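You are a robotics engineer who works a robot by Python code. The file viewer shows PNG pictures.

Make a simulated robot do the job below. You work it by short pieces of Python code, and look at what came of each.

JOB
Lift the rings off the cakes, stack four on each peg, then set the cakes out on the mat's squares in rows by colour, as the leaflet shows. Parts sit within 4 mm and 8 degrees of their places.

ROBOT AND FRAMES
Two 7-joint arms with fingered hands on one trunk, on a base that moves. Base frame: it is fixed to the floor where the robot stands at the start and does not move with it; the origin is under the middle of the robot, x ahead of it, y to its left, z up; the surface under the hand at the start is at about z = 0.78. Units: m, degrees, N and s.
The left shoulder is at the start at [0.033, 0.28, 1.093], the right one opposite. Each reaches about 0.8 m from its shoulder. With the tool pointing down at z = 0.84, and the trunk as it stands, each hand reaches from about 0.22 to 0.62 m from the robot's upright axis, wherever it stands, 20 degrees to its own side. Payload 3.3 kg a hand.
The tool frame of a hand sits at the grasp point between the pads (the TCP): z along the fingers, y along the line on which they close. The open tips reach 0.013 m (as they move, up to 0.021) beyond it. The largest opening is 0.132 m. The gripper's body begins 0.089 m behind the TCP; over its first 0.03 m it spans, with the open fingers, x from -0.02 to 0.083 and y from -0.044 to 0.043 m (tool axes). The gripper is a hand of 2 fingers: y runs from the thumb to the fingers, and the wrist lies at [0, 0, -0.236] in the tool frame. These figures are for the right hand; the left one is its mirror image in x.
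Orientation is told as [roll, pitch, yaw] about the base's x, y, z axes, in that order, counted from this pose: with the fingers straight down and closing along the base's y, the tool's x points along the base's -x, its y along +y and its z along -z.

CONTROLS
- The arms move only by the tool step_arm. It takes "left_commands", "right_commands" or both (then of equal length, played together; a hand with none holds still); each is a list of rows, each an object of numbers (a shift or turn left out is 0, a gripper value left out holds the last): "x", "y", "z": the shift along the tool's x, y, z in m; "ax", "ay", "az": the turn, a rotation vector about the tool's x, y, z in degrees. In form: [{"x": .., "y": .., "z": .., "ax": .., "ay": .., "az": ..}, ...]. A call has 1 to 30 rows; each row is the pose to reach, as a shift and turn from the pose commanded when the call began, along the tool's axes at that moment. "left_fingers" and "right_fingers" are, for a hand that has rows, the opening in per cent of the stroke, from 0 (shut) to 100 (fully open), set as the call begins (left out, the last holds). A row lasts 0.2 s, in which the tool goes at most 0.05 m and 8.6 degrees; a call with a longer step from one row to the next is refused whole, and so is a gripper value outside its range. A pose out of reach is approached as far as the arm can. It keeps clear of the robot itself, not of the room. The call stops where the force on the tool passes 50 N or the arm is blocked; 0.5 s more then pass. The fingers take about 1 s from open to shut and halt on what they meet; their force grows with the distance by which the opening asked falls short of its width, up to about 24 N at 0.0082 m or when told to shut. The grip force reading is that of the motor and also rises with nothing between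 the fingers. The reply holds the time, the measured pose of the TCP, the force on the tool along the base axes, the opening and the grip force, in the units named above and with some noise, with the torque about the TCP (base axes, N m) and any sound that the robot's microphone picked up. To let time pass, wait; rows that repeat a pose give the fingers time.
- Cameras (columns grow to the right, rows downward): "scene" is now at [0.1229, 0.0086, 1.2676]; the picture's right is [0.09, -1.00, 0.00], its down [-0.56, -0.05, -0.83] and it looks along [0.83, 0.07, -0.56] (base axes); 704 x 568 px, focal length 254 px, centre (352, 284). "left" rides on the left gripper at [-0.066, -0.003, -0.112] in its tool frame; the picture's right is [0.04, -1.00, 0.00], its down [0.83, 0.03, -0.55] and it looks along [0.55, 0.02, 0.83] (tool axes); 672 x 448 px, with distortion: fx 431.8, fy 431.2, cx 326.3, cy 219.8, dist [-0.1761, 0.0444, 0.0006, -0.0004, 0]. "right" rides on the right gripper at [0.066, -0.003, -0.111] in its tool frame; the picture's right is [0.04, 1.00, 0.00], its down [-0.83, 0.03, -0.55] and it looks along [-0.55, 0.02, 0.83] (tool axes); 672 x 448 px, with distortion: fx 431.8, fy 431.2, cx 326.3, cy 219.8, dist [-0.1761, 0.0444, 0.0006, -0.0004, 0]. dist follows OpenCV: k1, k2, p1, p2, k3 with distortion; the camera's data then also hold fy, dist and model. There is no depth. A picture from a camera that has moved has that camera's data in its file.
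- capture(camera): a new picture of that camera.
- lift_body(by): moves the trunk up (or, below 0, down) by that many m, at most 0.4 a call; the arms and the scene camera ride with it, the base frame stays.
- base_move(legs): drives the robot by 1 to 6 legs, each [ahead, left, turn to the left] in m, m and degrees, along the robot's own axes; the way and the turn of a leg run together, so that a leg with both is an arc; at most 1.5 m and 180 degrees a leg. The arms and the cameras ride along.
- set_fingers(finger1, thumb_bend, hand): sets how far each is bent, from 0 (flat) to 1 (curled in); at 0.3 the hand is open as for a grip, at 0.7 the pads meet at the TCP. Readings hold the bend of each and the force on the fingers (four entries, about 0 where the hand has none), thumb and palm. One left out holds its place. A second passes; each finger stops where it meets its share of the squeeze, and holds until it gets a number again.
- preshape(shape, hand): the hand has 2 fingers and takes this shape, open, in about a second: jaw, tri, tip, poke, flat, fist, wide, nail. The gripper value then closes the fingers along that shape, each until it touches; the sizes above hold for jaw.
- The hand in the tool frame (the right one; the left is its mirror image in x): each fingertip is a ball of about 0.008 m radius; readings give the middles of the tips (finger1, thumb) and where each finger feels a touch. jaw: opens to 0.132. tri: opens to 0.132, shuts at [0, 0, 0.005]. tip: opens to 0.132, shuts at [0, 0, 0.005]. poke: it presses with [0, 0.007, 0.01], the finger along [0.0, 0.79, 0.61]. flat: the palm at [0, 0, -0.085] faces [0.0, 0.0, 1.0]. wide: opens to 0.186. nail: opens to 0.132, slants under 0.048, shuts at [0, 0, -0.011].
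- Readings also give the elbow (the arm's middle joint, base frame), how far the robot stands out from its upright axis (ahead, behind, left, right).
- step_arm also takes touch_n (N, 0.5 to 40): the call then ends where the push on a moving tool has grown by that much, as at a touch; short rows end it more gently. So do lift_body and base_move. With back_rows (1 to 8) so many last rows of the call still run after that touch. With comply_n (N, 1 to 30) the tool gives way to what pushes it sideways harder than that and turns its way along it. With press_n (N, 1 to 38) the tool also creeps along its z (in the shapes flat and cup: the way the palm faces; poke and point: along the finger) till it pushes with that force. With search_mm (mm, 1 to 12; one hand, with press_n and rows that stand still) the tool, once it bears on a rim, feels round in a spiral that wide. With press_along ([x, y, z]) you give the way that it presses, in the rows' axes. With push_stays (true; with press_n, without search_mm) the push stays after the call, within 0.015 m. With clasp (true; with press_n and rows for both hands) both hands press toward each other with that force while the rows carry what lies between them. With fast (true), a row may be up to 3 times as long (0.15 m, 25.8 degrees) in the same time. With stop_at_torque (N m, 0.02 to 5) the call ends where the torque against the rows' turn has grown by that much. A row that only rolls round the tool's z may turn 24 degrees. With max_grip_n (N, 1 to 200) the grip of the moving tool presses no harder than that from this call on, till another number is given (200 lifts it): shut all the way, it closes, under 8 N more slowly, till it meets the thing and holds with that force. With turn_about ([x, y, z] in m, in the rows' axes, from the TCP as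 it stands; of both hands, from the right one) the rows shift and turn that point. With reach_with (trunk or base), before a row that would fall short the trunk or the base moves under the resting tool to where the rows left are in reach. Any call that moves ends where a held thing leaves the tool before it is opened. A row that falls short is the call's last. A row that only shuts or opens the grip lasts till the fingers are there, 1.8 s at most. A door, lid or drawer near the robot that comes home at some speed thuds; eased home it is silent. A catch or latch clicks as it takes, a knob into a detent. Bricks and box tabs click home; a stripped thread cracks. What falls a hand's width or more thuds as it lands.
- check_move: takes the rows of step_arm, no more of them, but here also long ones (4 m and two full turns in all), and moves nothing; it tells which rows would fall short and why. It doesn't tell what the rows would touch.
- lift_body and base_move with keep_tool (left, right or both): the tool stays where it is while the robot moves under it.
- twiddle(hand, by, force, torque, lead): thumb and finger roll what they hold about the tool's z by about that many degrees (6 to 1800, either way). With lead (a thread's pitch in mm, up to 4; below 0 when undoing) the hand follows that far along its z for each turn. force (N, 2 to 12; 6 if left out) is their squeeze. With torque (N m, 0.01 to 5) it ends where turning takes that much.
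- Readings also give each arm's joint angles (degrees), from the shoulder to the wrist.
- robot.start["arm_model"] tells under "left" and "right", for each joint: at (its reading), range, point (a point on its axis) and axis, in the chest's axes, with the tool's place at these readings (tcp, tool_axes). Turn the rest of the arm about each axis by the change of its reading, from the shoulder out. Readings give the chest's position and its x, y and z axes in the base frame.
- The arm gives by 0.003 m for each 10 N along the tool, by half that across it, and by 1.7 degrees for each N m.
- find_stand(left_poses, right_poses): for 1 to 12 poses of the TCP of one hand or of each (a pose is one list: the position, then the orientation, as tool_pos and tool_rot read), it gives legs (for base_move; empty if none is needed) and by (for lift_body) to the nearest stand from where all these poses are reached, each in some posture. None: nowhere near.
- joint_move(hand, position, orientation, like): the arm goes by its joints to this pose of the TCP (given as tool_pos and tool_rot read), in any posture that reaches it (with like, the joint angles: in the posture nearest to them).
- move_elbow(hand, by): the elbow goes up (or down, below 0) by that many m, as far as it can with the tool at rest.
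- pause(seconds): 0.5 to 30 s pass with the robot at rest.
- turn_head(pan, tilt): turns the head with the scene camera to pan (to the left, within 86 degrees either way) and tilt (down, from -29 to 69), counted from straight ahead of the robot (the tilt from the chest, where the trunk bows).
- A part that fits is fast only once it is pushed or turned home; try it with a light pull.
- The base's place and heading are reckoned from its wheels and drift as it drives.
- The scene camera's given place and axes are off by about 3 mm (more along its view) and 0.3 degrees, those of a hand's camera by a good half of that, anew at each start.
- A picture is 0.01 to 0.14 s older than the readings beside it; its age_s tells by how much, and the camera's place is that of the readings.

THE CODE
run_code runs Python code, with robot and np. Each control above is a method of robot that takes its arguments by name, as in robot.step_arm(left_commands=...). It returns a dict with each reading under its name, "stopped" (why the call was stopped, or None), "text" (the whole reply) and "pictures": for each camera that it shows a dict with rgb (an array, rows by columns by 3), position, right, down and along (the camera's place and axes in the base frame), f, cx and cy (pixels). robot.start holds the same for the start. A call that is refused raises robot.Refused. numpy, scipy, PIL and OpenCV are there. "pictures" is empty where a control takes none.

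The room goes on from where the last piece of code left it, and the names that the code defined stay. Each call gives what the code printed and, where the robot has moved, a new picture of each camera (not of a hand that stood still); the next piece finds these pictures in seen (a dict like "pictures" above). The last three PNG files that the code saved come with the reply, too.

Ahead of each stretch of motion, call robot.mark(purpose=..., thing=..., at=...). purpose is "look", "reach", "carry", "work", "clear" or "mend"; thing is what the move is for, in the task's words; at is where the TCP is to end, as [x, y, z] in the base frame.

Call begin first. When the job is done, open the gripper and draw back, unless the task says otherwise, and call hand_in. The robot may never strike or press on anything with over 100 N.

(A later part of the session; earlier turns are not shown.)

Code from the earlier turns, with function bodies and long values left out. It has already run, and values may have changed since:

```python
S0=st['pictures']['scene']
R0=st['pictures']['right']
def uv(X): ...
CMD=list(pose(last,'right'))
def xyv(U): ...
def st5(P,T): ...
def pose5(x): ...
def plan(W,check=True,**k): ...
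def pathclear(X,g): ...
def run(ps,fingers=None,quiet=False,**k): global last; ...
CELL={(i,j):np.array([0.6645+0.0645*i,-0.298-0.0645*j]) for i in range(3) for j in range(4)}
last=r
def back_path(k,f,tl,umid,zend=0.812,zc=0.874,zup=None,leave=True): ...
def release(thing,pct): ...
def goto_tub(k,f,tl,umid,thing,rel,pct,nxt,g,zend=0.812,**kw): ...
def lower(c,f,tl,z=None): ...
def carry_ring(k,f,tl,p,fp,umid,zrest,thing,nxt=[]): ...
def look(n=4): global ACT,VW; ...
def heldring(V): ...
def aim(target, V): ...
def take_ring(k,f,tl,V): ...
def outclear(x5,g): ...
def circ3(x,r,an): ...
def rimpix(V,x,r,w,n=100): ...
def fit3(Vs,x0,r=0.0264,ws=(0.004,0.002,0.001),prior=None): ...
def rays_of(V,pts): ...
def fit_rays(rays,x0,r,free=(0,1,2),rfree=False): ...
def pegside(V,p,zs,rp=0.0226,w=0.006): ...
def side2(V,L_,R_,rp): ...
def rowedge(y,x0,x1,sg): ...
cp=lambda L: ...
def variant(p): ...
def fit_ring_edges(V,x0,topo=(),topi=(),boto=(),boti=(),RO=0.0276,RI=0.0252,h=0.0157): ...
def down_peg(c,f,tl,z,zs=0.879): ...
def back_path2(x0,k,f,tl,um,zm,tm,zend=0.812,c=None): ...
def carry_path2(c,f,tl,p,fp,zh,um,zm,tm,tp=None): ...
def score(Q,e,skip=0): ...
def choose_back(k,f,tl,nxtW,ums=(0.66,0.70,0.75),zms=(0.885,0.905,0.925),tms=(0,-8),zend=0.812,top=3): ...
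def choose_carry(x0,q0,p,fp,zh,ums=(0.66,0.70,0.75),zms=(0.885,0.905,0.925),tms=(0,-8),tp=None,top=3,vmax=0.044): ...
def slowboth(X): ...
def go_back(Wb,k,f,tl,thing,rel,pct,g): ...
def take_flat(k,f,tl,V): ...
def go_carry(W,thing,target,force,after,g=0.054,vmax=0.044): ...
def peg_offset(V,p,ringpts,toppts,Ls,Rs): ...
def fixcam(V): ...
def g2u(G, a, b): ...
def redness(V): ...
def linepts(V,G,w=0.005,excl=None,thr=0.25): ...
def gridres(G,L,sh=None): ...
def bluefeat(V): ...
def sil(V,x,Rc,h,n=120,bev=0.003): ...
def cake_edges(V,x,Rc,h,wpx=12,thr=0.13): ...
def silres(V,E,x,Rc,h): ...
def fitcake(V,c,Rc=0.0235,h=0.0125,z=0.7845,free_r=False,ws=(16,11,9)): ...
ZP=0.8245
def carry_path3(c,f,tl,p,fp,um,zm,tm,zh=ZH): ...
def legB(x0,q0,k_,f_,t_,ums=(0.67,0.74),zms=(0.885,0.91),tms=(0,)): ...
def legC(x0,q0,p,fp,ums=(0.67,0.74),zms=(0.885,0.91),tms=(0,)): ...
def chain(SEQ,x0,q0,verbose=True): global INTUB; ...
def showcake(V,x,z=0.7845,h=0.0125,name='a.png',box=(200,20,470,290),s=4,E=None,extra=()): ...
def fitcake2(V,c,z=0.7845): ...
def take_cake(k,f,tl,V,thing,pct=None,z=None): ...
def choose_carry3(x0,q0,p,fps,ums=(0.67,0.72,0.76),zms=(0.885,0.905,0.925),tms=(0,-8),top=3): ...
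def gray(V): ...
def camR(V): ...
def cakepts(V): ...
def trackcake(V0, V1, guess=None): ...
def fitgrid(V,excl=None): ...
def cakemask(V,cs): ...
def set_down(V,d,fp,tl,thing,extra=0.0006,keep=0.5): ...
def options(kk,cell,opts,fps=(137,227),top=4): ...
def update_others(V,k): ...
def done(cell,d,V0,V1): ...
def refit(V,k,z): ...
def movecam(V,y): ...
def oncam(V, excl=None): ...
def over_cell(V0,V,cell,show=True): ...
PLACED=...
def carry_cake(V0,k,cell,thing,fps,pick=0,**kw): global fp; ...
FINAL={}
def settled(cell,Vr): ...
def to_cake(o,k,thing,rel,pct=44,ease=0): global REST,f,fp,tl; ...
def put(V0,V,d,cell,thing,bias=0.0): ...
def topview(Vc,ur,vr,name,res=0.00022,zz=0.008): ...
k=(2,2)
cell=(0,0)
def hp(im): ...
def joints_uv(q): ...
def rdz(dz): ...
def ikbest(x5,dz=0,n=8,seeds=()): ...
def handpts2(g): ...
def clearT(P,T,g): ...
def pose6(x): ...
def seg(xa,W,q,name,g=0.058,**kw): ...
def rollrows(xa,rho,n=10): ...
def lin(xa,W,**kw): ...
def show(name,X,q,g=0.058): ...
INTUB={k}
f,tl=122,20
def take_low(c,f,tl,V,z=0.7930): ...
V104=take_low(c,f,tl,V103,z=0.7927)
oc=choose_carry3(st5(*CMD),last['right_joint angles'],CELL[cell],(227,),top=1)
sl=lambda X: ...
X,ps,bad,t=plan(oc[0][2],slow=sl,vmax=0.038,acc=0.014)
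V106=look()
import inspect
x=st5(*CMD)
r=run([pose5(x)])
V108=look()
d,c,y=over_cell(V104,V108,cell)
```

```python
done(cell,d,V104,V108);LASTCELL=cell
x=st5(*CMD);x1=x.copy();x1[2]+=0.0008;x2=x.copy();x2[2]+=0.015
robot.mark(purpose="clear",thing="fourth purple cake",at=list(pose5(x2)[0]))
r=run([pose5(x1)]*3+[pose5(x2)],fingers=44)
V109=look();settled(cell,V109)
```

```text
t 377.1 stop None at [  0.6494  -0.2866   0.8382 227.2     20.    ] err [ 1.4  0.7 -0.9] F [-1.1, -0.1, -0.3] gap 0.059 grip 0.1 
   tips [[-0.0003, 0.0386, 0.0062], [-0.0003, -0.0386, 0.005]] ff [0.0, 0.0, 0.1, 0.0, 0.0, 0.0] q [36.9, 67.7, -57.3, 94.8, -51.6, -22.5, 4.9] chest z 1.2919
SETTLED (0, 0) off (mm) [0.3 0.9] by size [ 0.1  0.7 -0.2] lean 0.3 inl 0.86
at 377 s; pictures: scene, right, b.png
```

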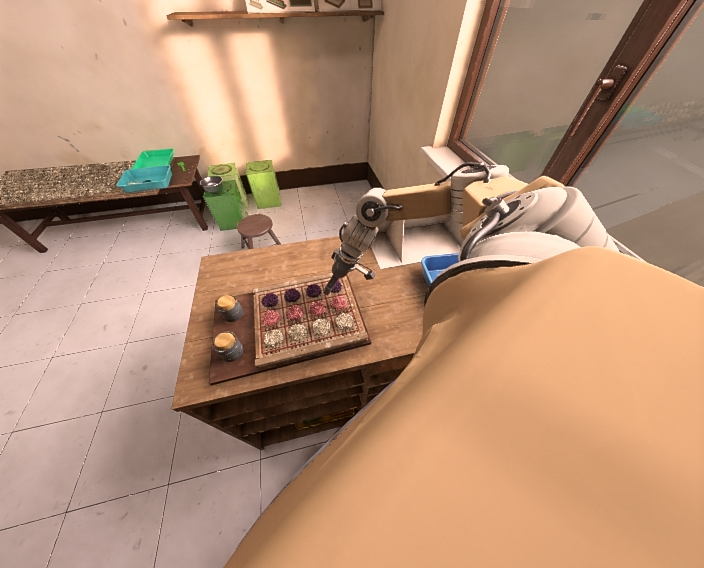

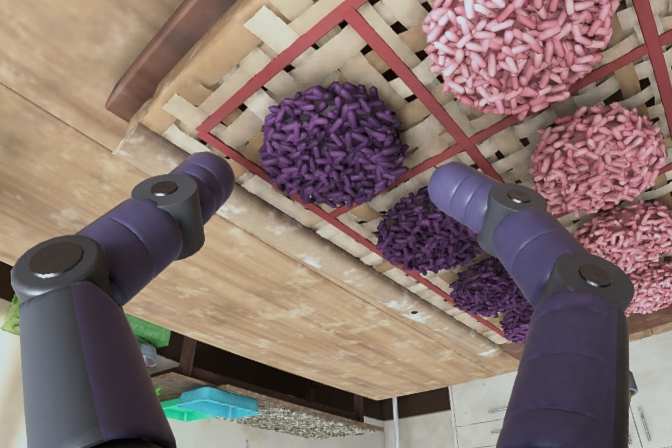

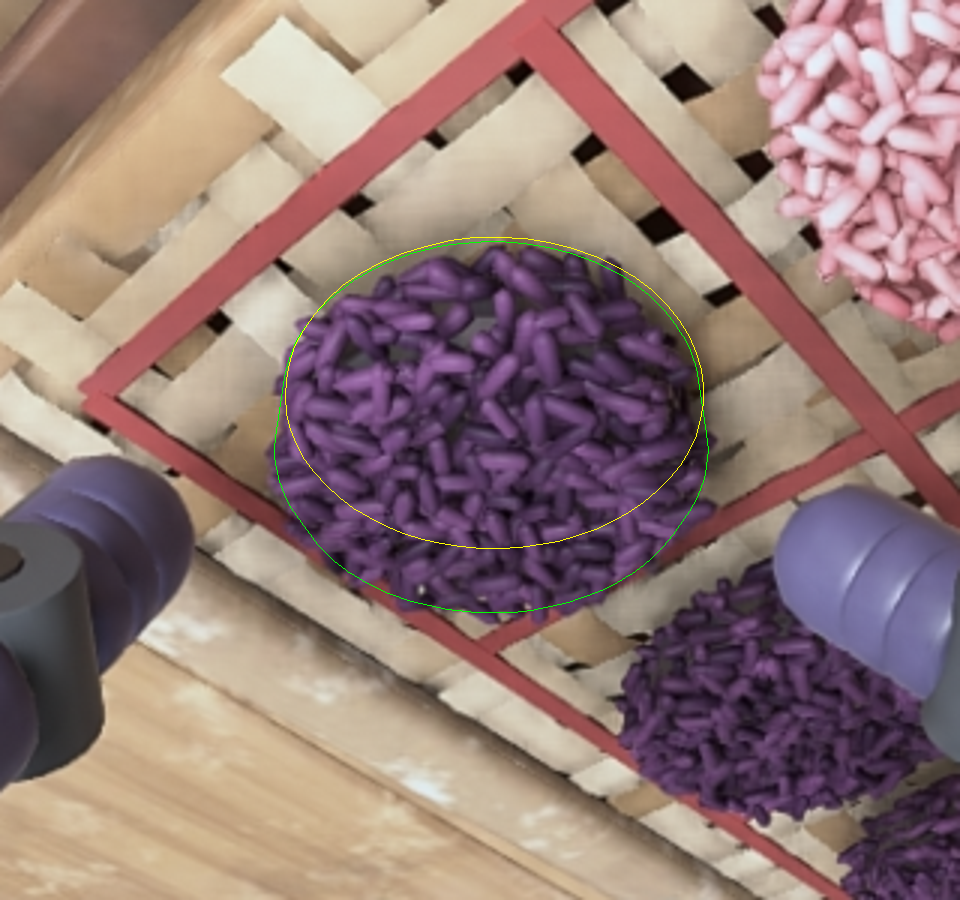

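```python
x=st5(*CMD)
for W in ([(x[0]+0.002,x[1]+0.002,0.885,227,18),(0.715,-0.275,1.0,262,0)],
          [(x[0]+0.002,x[1]+0.002,0.885,227,18),(0.715,-0.265,1.0,255,5)],
          [(x[0]+0.002,x[1]+0.002,0.885,227,18),(0.715,-0.29,0.98,262,-5)]):
    X,ps,bad,t=plan(W)
    print(len(ps),bad,t[:300] if isinstance(t,str) else t)
    print(np.round(X,3))
```

```text
8 [] every row is in reach
[[  0.648  -0.287   0.854 227.     19.583]
 [  0.65   -0.285   0.89  227.067  17.661]
 [  0.662  -0.282   0.93  232.371  13.655]
 [  0.675  -0.28    0.953 239.451  10.106]
 [  0.688  -0.278   0.971 246.65    6.803]
 [  0.701  -0.277   0.986 253.886   3.582]
 [  0.711  -0.276   0.996 259.654   1.036]
 [  0.715  -0.275   1.    262.     -0.   ]]
7 [] every row is in reach
[[  0.648  -0.287   0.854 227.     19.504]
 [  0.651  -0.285   0.89  227.063  17.666]
 [  0.663  -0.28    0.933 231.921  14.196]
 [  0.68   -0.275   0.961 239.216  11.025]
 [  0.696  -0.27    0.981 246.632   8.144]
 [  0.71   -0.267   0.995 252.58    5.905]
 [  0.715  -0.265   1.    255.      5.   ]]
9 [] every row is in reach
[[  0.648  -0.286   0.852 227.     19.798]
 [  0.65   -0.285   0.882 227.     18.205]
 [  0.659  -0.286   0.917 230.97   13.997]
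 [  0.67   -0.286   0.936 236.987   9.995]
 [  0.681  -0.287   0.95  243.144   6.211]
 [  0.692  -0.288   0.962 249.347   2.502]
 [  0.703  -0.289   0.971 255.547  -1.173]
 [  0.712  -0.29    0.978 260.117  -3.882]
 [  0.715  -0.29    0.98  262.     -5.   ]]
at 377 s; pictures: scene
```

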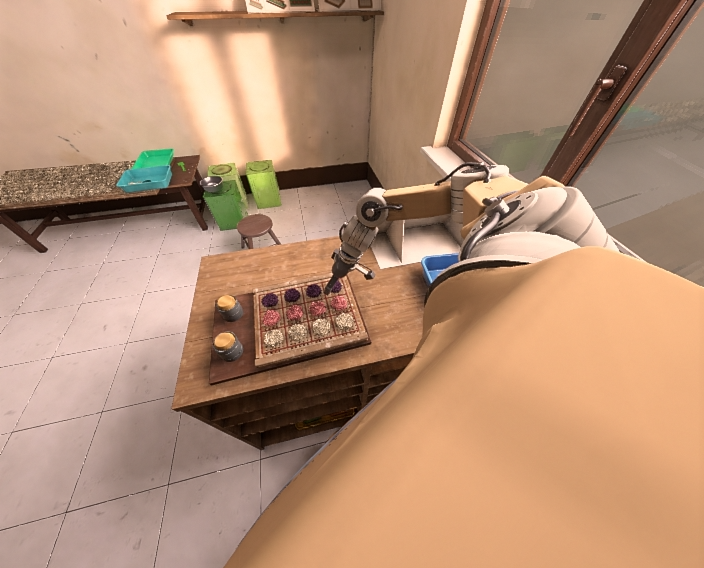

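```python
x=st5(*CMD)
X,ps,bad,t=plan([(x[0]+0.002,x[1]+0.002,0.885,227,18),(0.715,-0.275,1.0,262,0)]);assert not bad,t
robot.mark(purpose="clear",thing="cakes on the mat",at=list(ps[-1][0]))
r=run(ps,fingers=100)
V110=look()
from PIL import Image
Image.fromarray(np.clip(V110['rgb'],0,255).astype(np.uint8)[::-1,::-1]).resize((1344,896),Image.LANCZOS).save('a.png')
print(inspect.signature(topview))
```

```text
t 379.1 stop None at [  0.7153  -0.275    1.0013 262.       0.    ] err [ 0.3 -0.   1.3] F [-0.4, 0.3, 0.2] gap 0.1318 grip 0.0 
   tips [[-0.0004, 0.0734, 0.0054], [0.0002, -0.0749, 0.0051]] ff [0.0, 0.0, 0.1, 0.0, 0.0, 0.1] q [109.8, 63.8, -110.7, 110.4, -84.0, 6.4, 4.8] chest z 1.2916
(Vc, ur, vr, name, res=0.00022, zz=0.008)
at 379 s; pictures: scene, right, a.png
```

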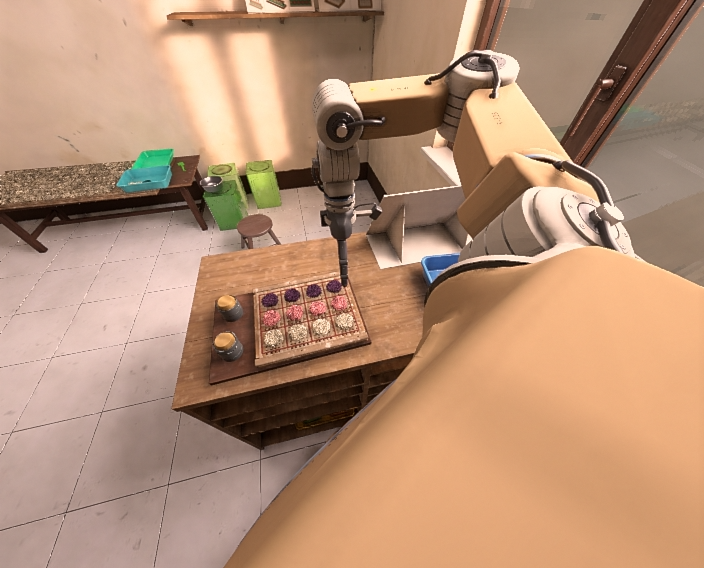

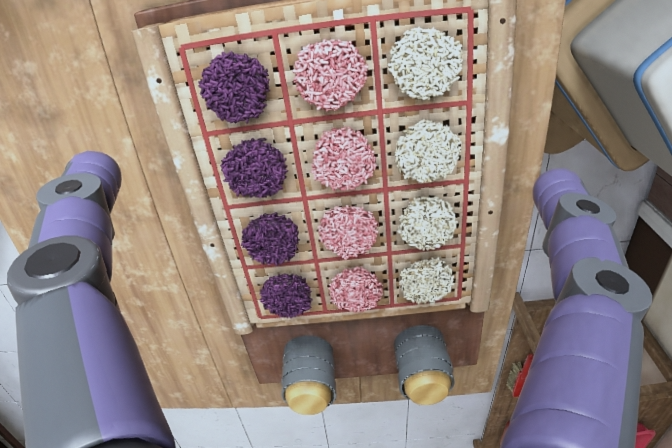

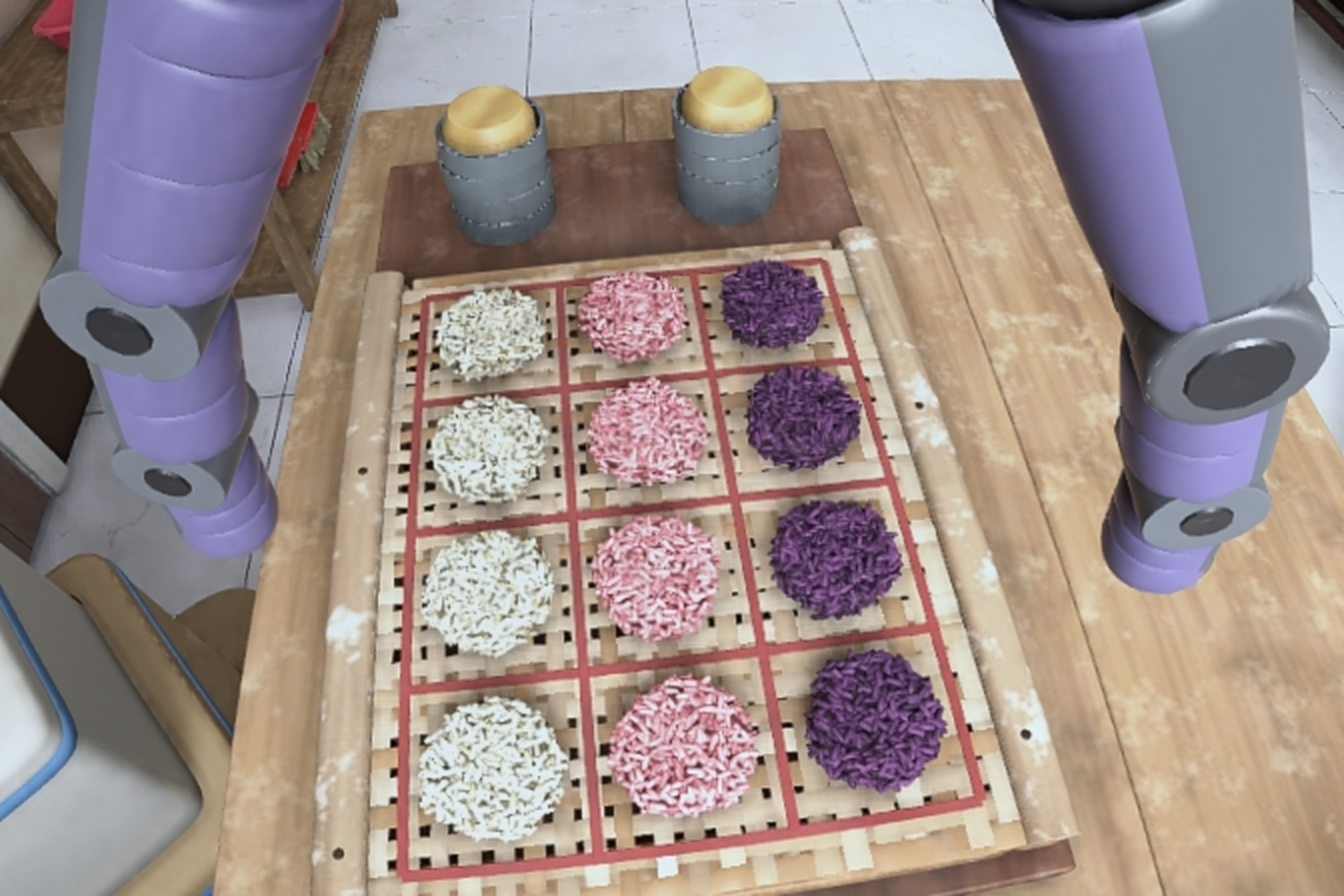

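```python
V110=look(8)
Vc,y,L,e=oncam(V110,cakemask(V110,list(PLACED.values())))
print('cam fix',np.round(np.array(y)*1000,1),e)
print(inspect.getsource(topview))
topview(Vc,(0.60,0.835),(-0.53,-0.245),'a.png',res=0.00025)
im=Image.fromarray(np.clip(V110['rgb'],0,255).astype(np.uint8)[::-1,::-1]).crop((200,20,410,135)).resize((1260,690),Image.LANCZOS);im.save('b.png')
for k in sorted(FINAL): print(k,(FINAL[k][0]*1000).round(1))
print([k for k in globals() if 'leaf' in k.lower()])
import os;print(sorted(os.listdir('.')))
```

```text
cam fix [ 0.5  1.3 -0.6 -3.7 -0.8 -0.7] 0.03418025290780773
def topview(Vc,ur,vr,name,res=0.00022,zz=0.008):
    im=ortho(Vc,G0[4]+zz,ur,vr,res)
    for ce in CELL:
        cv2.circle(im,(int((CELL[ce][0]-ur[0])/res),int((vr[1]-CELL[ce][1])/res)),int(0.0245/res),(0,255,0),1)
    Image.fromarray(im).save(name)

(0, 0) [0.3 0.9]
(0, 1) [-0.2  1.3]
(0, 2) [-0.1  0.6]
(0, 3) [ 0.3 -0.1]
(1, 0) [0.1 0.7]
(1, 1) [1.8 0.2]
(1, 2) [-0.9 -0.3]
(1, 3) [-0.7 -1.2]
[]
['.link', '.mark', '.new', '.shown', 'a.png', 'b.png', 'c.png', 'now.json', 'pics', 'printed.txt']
at 379 s; pictures: a.png, b.png
```

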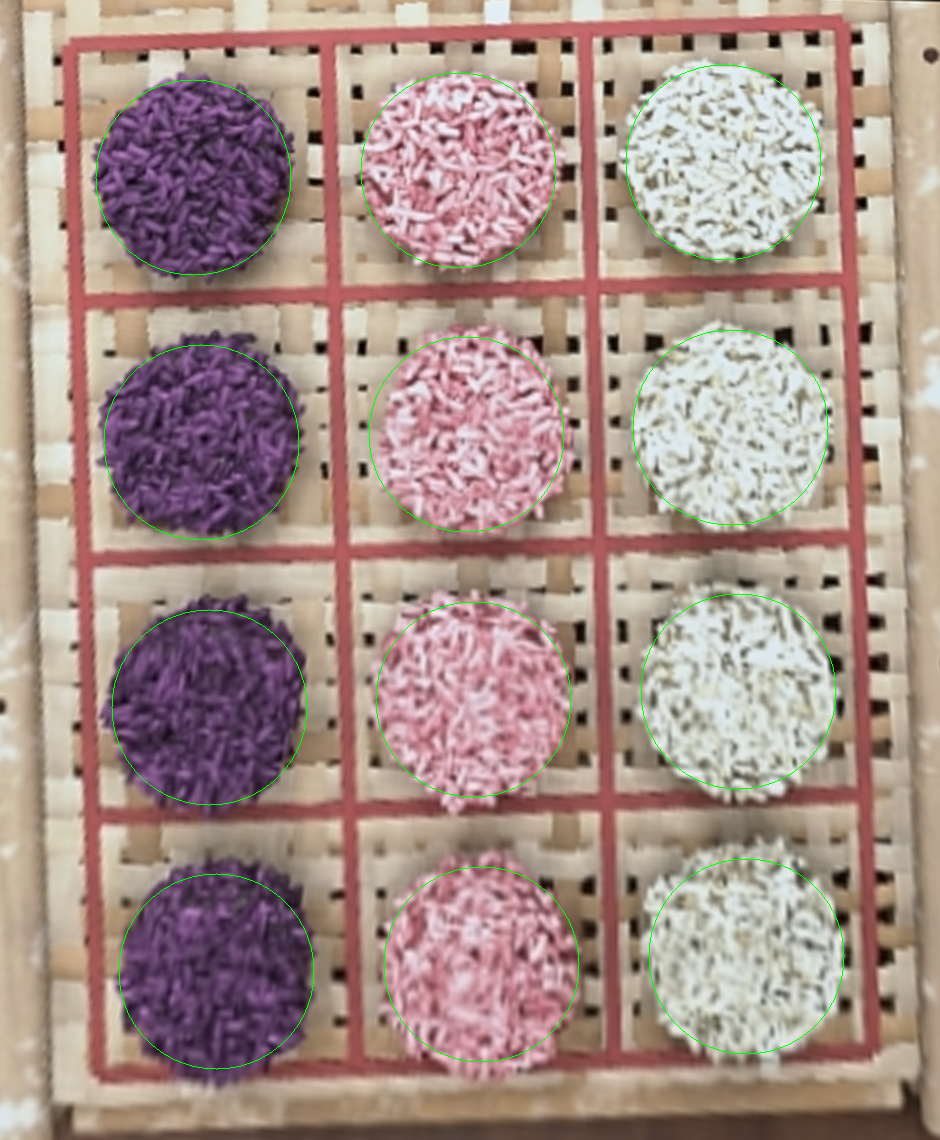

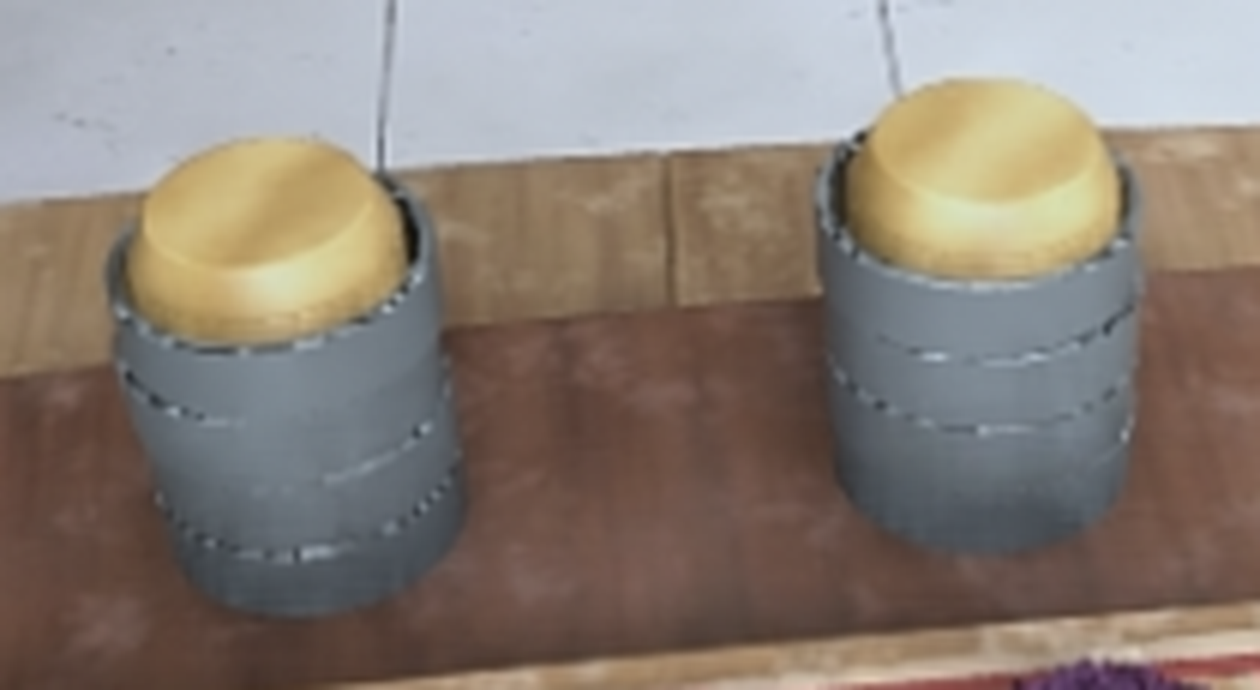

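```python
c=[]
for k,v in list(globals().items()):
    if isinstance(v,dict) and 'rgb' in v and 'position' in v:
        p=uv(np.array(v['position']));a=uv(np.array(v['along']))
        if p[0]<0.5: c.append((k,np.round(p,2),np.round(a,2),np.shape(v['rgb'])))
for q in c: print(q)
print([k for k,v in robot.start['pictures'].items()])
```

```text
('S0', array([ 0.12, -0.01,  1.27]), array([ 0.83, -0.02, -0.56]), (568, 704, 3))
('R0', array([ 0.32, -0.14,  1.21]), array([ 0.55, -0.04, -0.83]), (448, 672, 3))
('L0', array([0.46, 0.1 , 1.18]), array([-0.55,  0.09, -0.83]), (448, 672, 3))
('S1', array([ 0.08, -0.08,  1.26]), array([ 0.37, -0.69, -0.62]), (568, 704, 3))
('S2', array([ 0.08, -0.8 ,  1.26]), array([ 0.47, -0.63, -0.62]), (568, 704, 3))
('R2', array([ 0.33, -0.84,  1.21]), array([ 0.55,  0.03, -0.83]), (448, 672, 3))
('L2', array([ 0.44, -0.57,  1.18]), array([-0.55,  0.01, -0.83]), (448, 672, 3))
('L3', array([ 0.48, -0.63,  1.18]), array([ 0.  , -0.56, -0.83]), (448, 672, 3))
('Vt', array([ 0.07, -0.01, -0.11]), array([-0.55,  0.09,  0.83]), (448, 672, 3))
('CT', array([ 0.06, -0.01, -0.11]), array([-0.55,  0.09,  0.83]), (448, 672, 3))
['scene', 'right', 'left']
at 379 s; pictures: none, as the robot has not moved
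```

```python
def U8(p): return Image.fromarray(np.clip(p['rgb'],0,255).astype(np.uint8))
U8(S0).resize((1408,1136),Image.LANCZOS).save('a.png')
U8(R0).rotate(180).resize((1344,896),Image.LANCZOS).save('b.png')
```

```text
at 379 s; pictures: a.png, b.png
```

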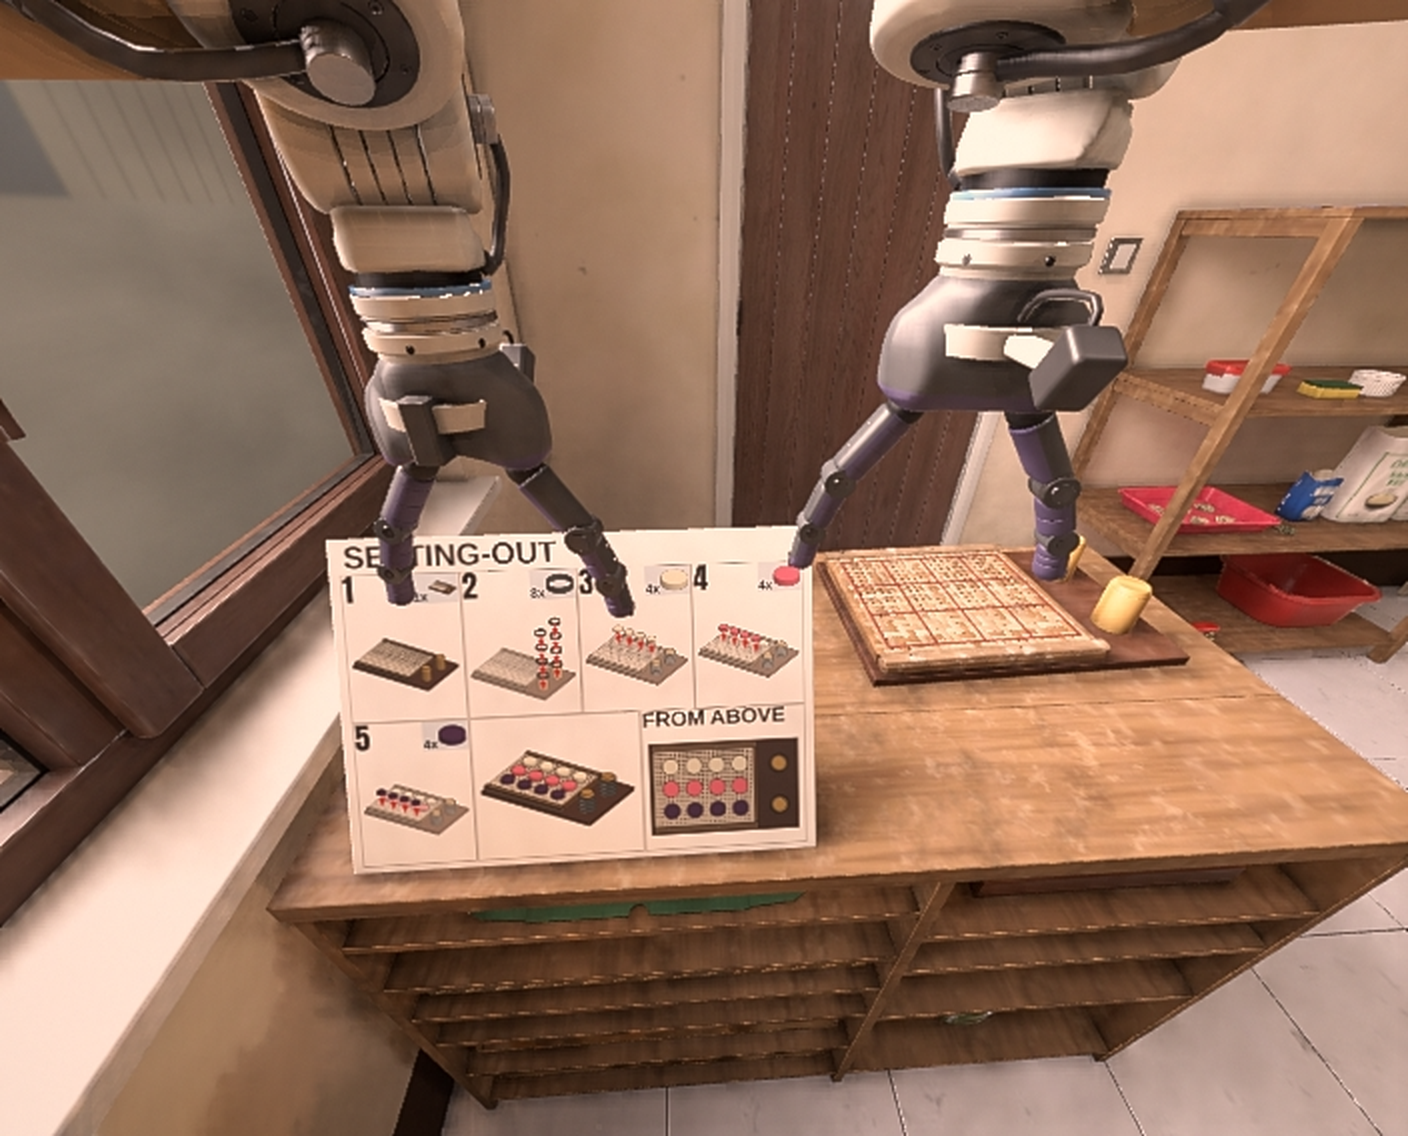

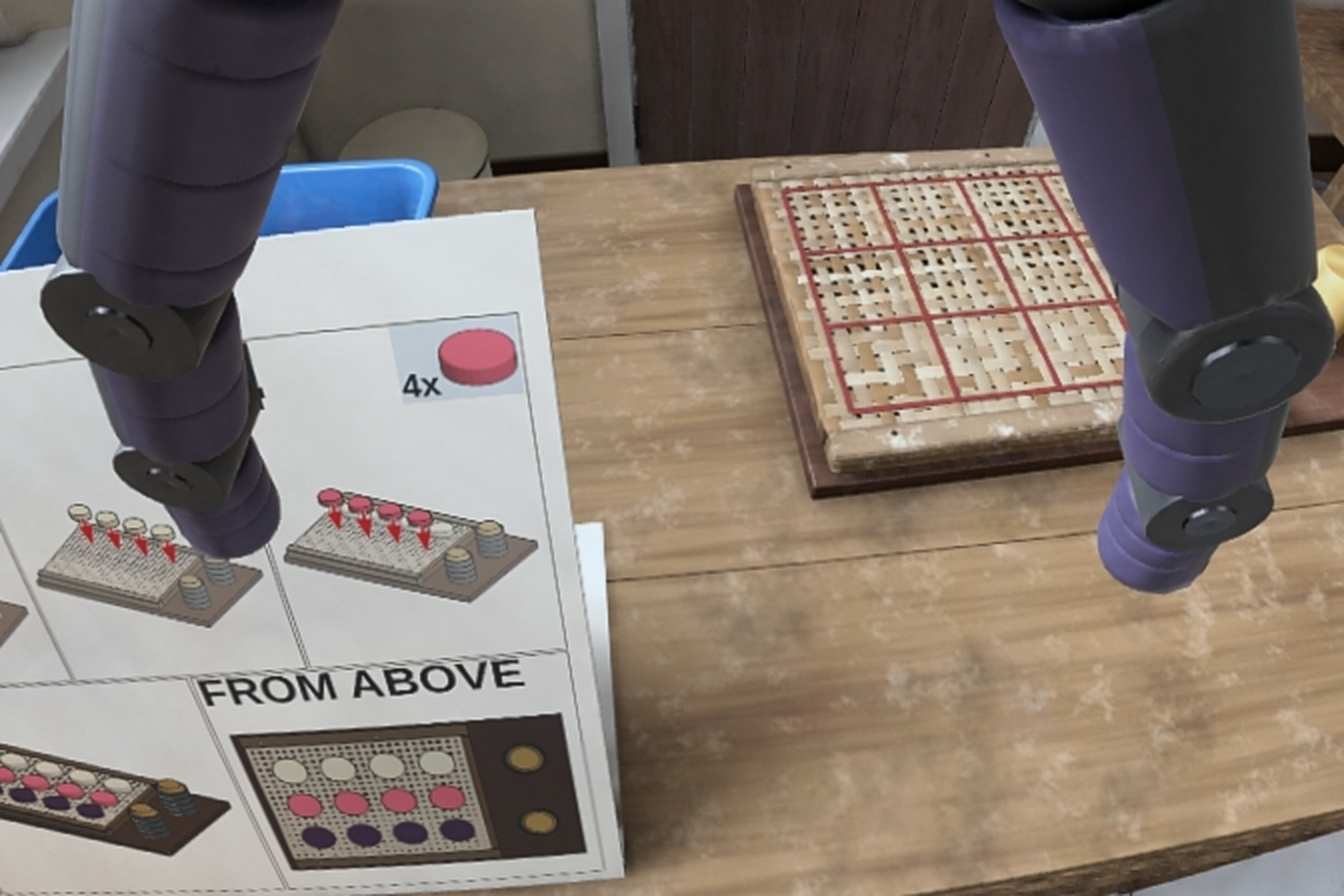

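Request:
hand_in()

```text
Handed in.
```

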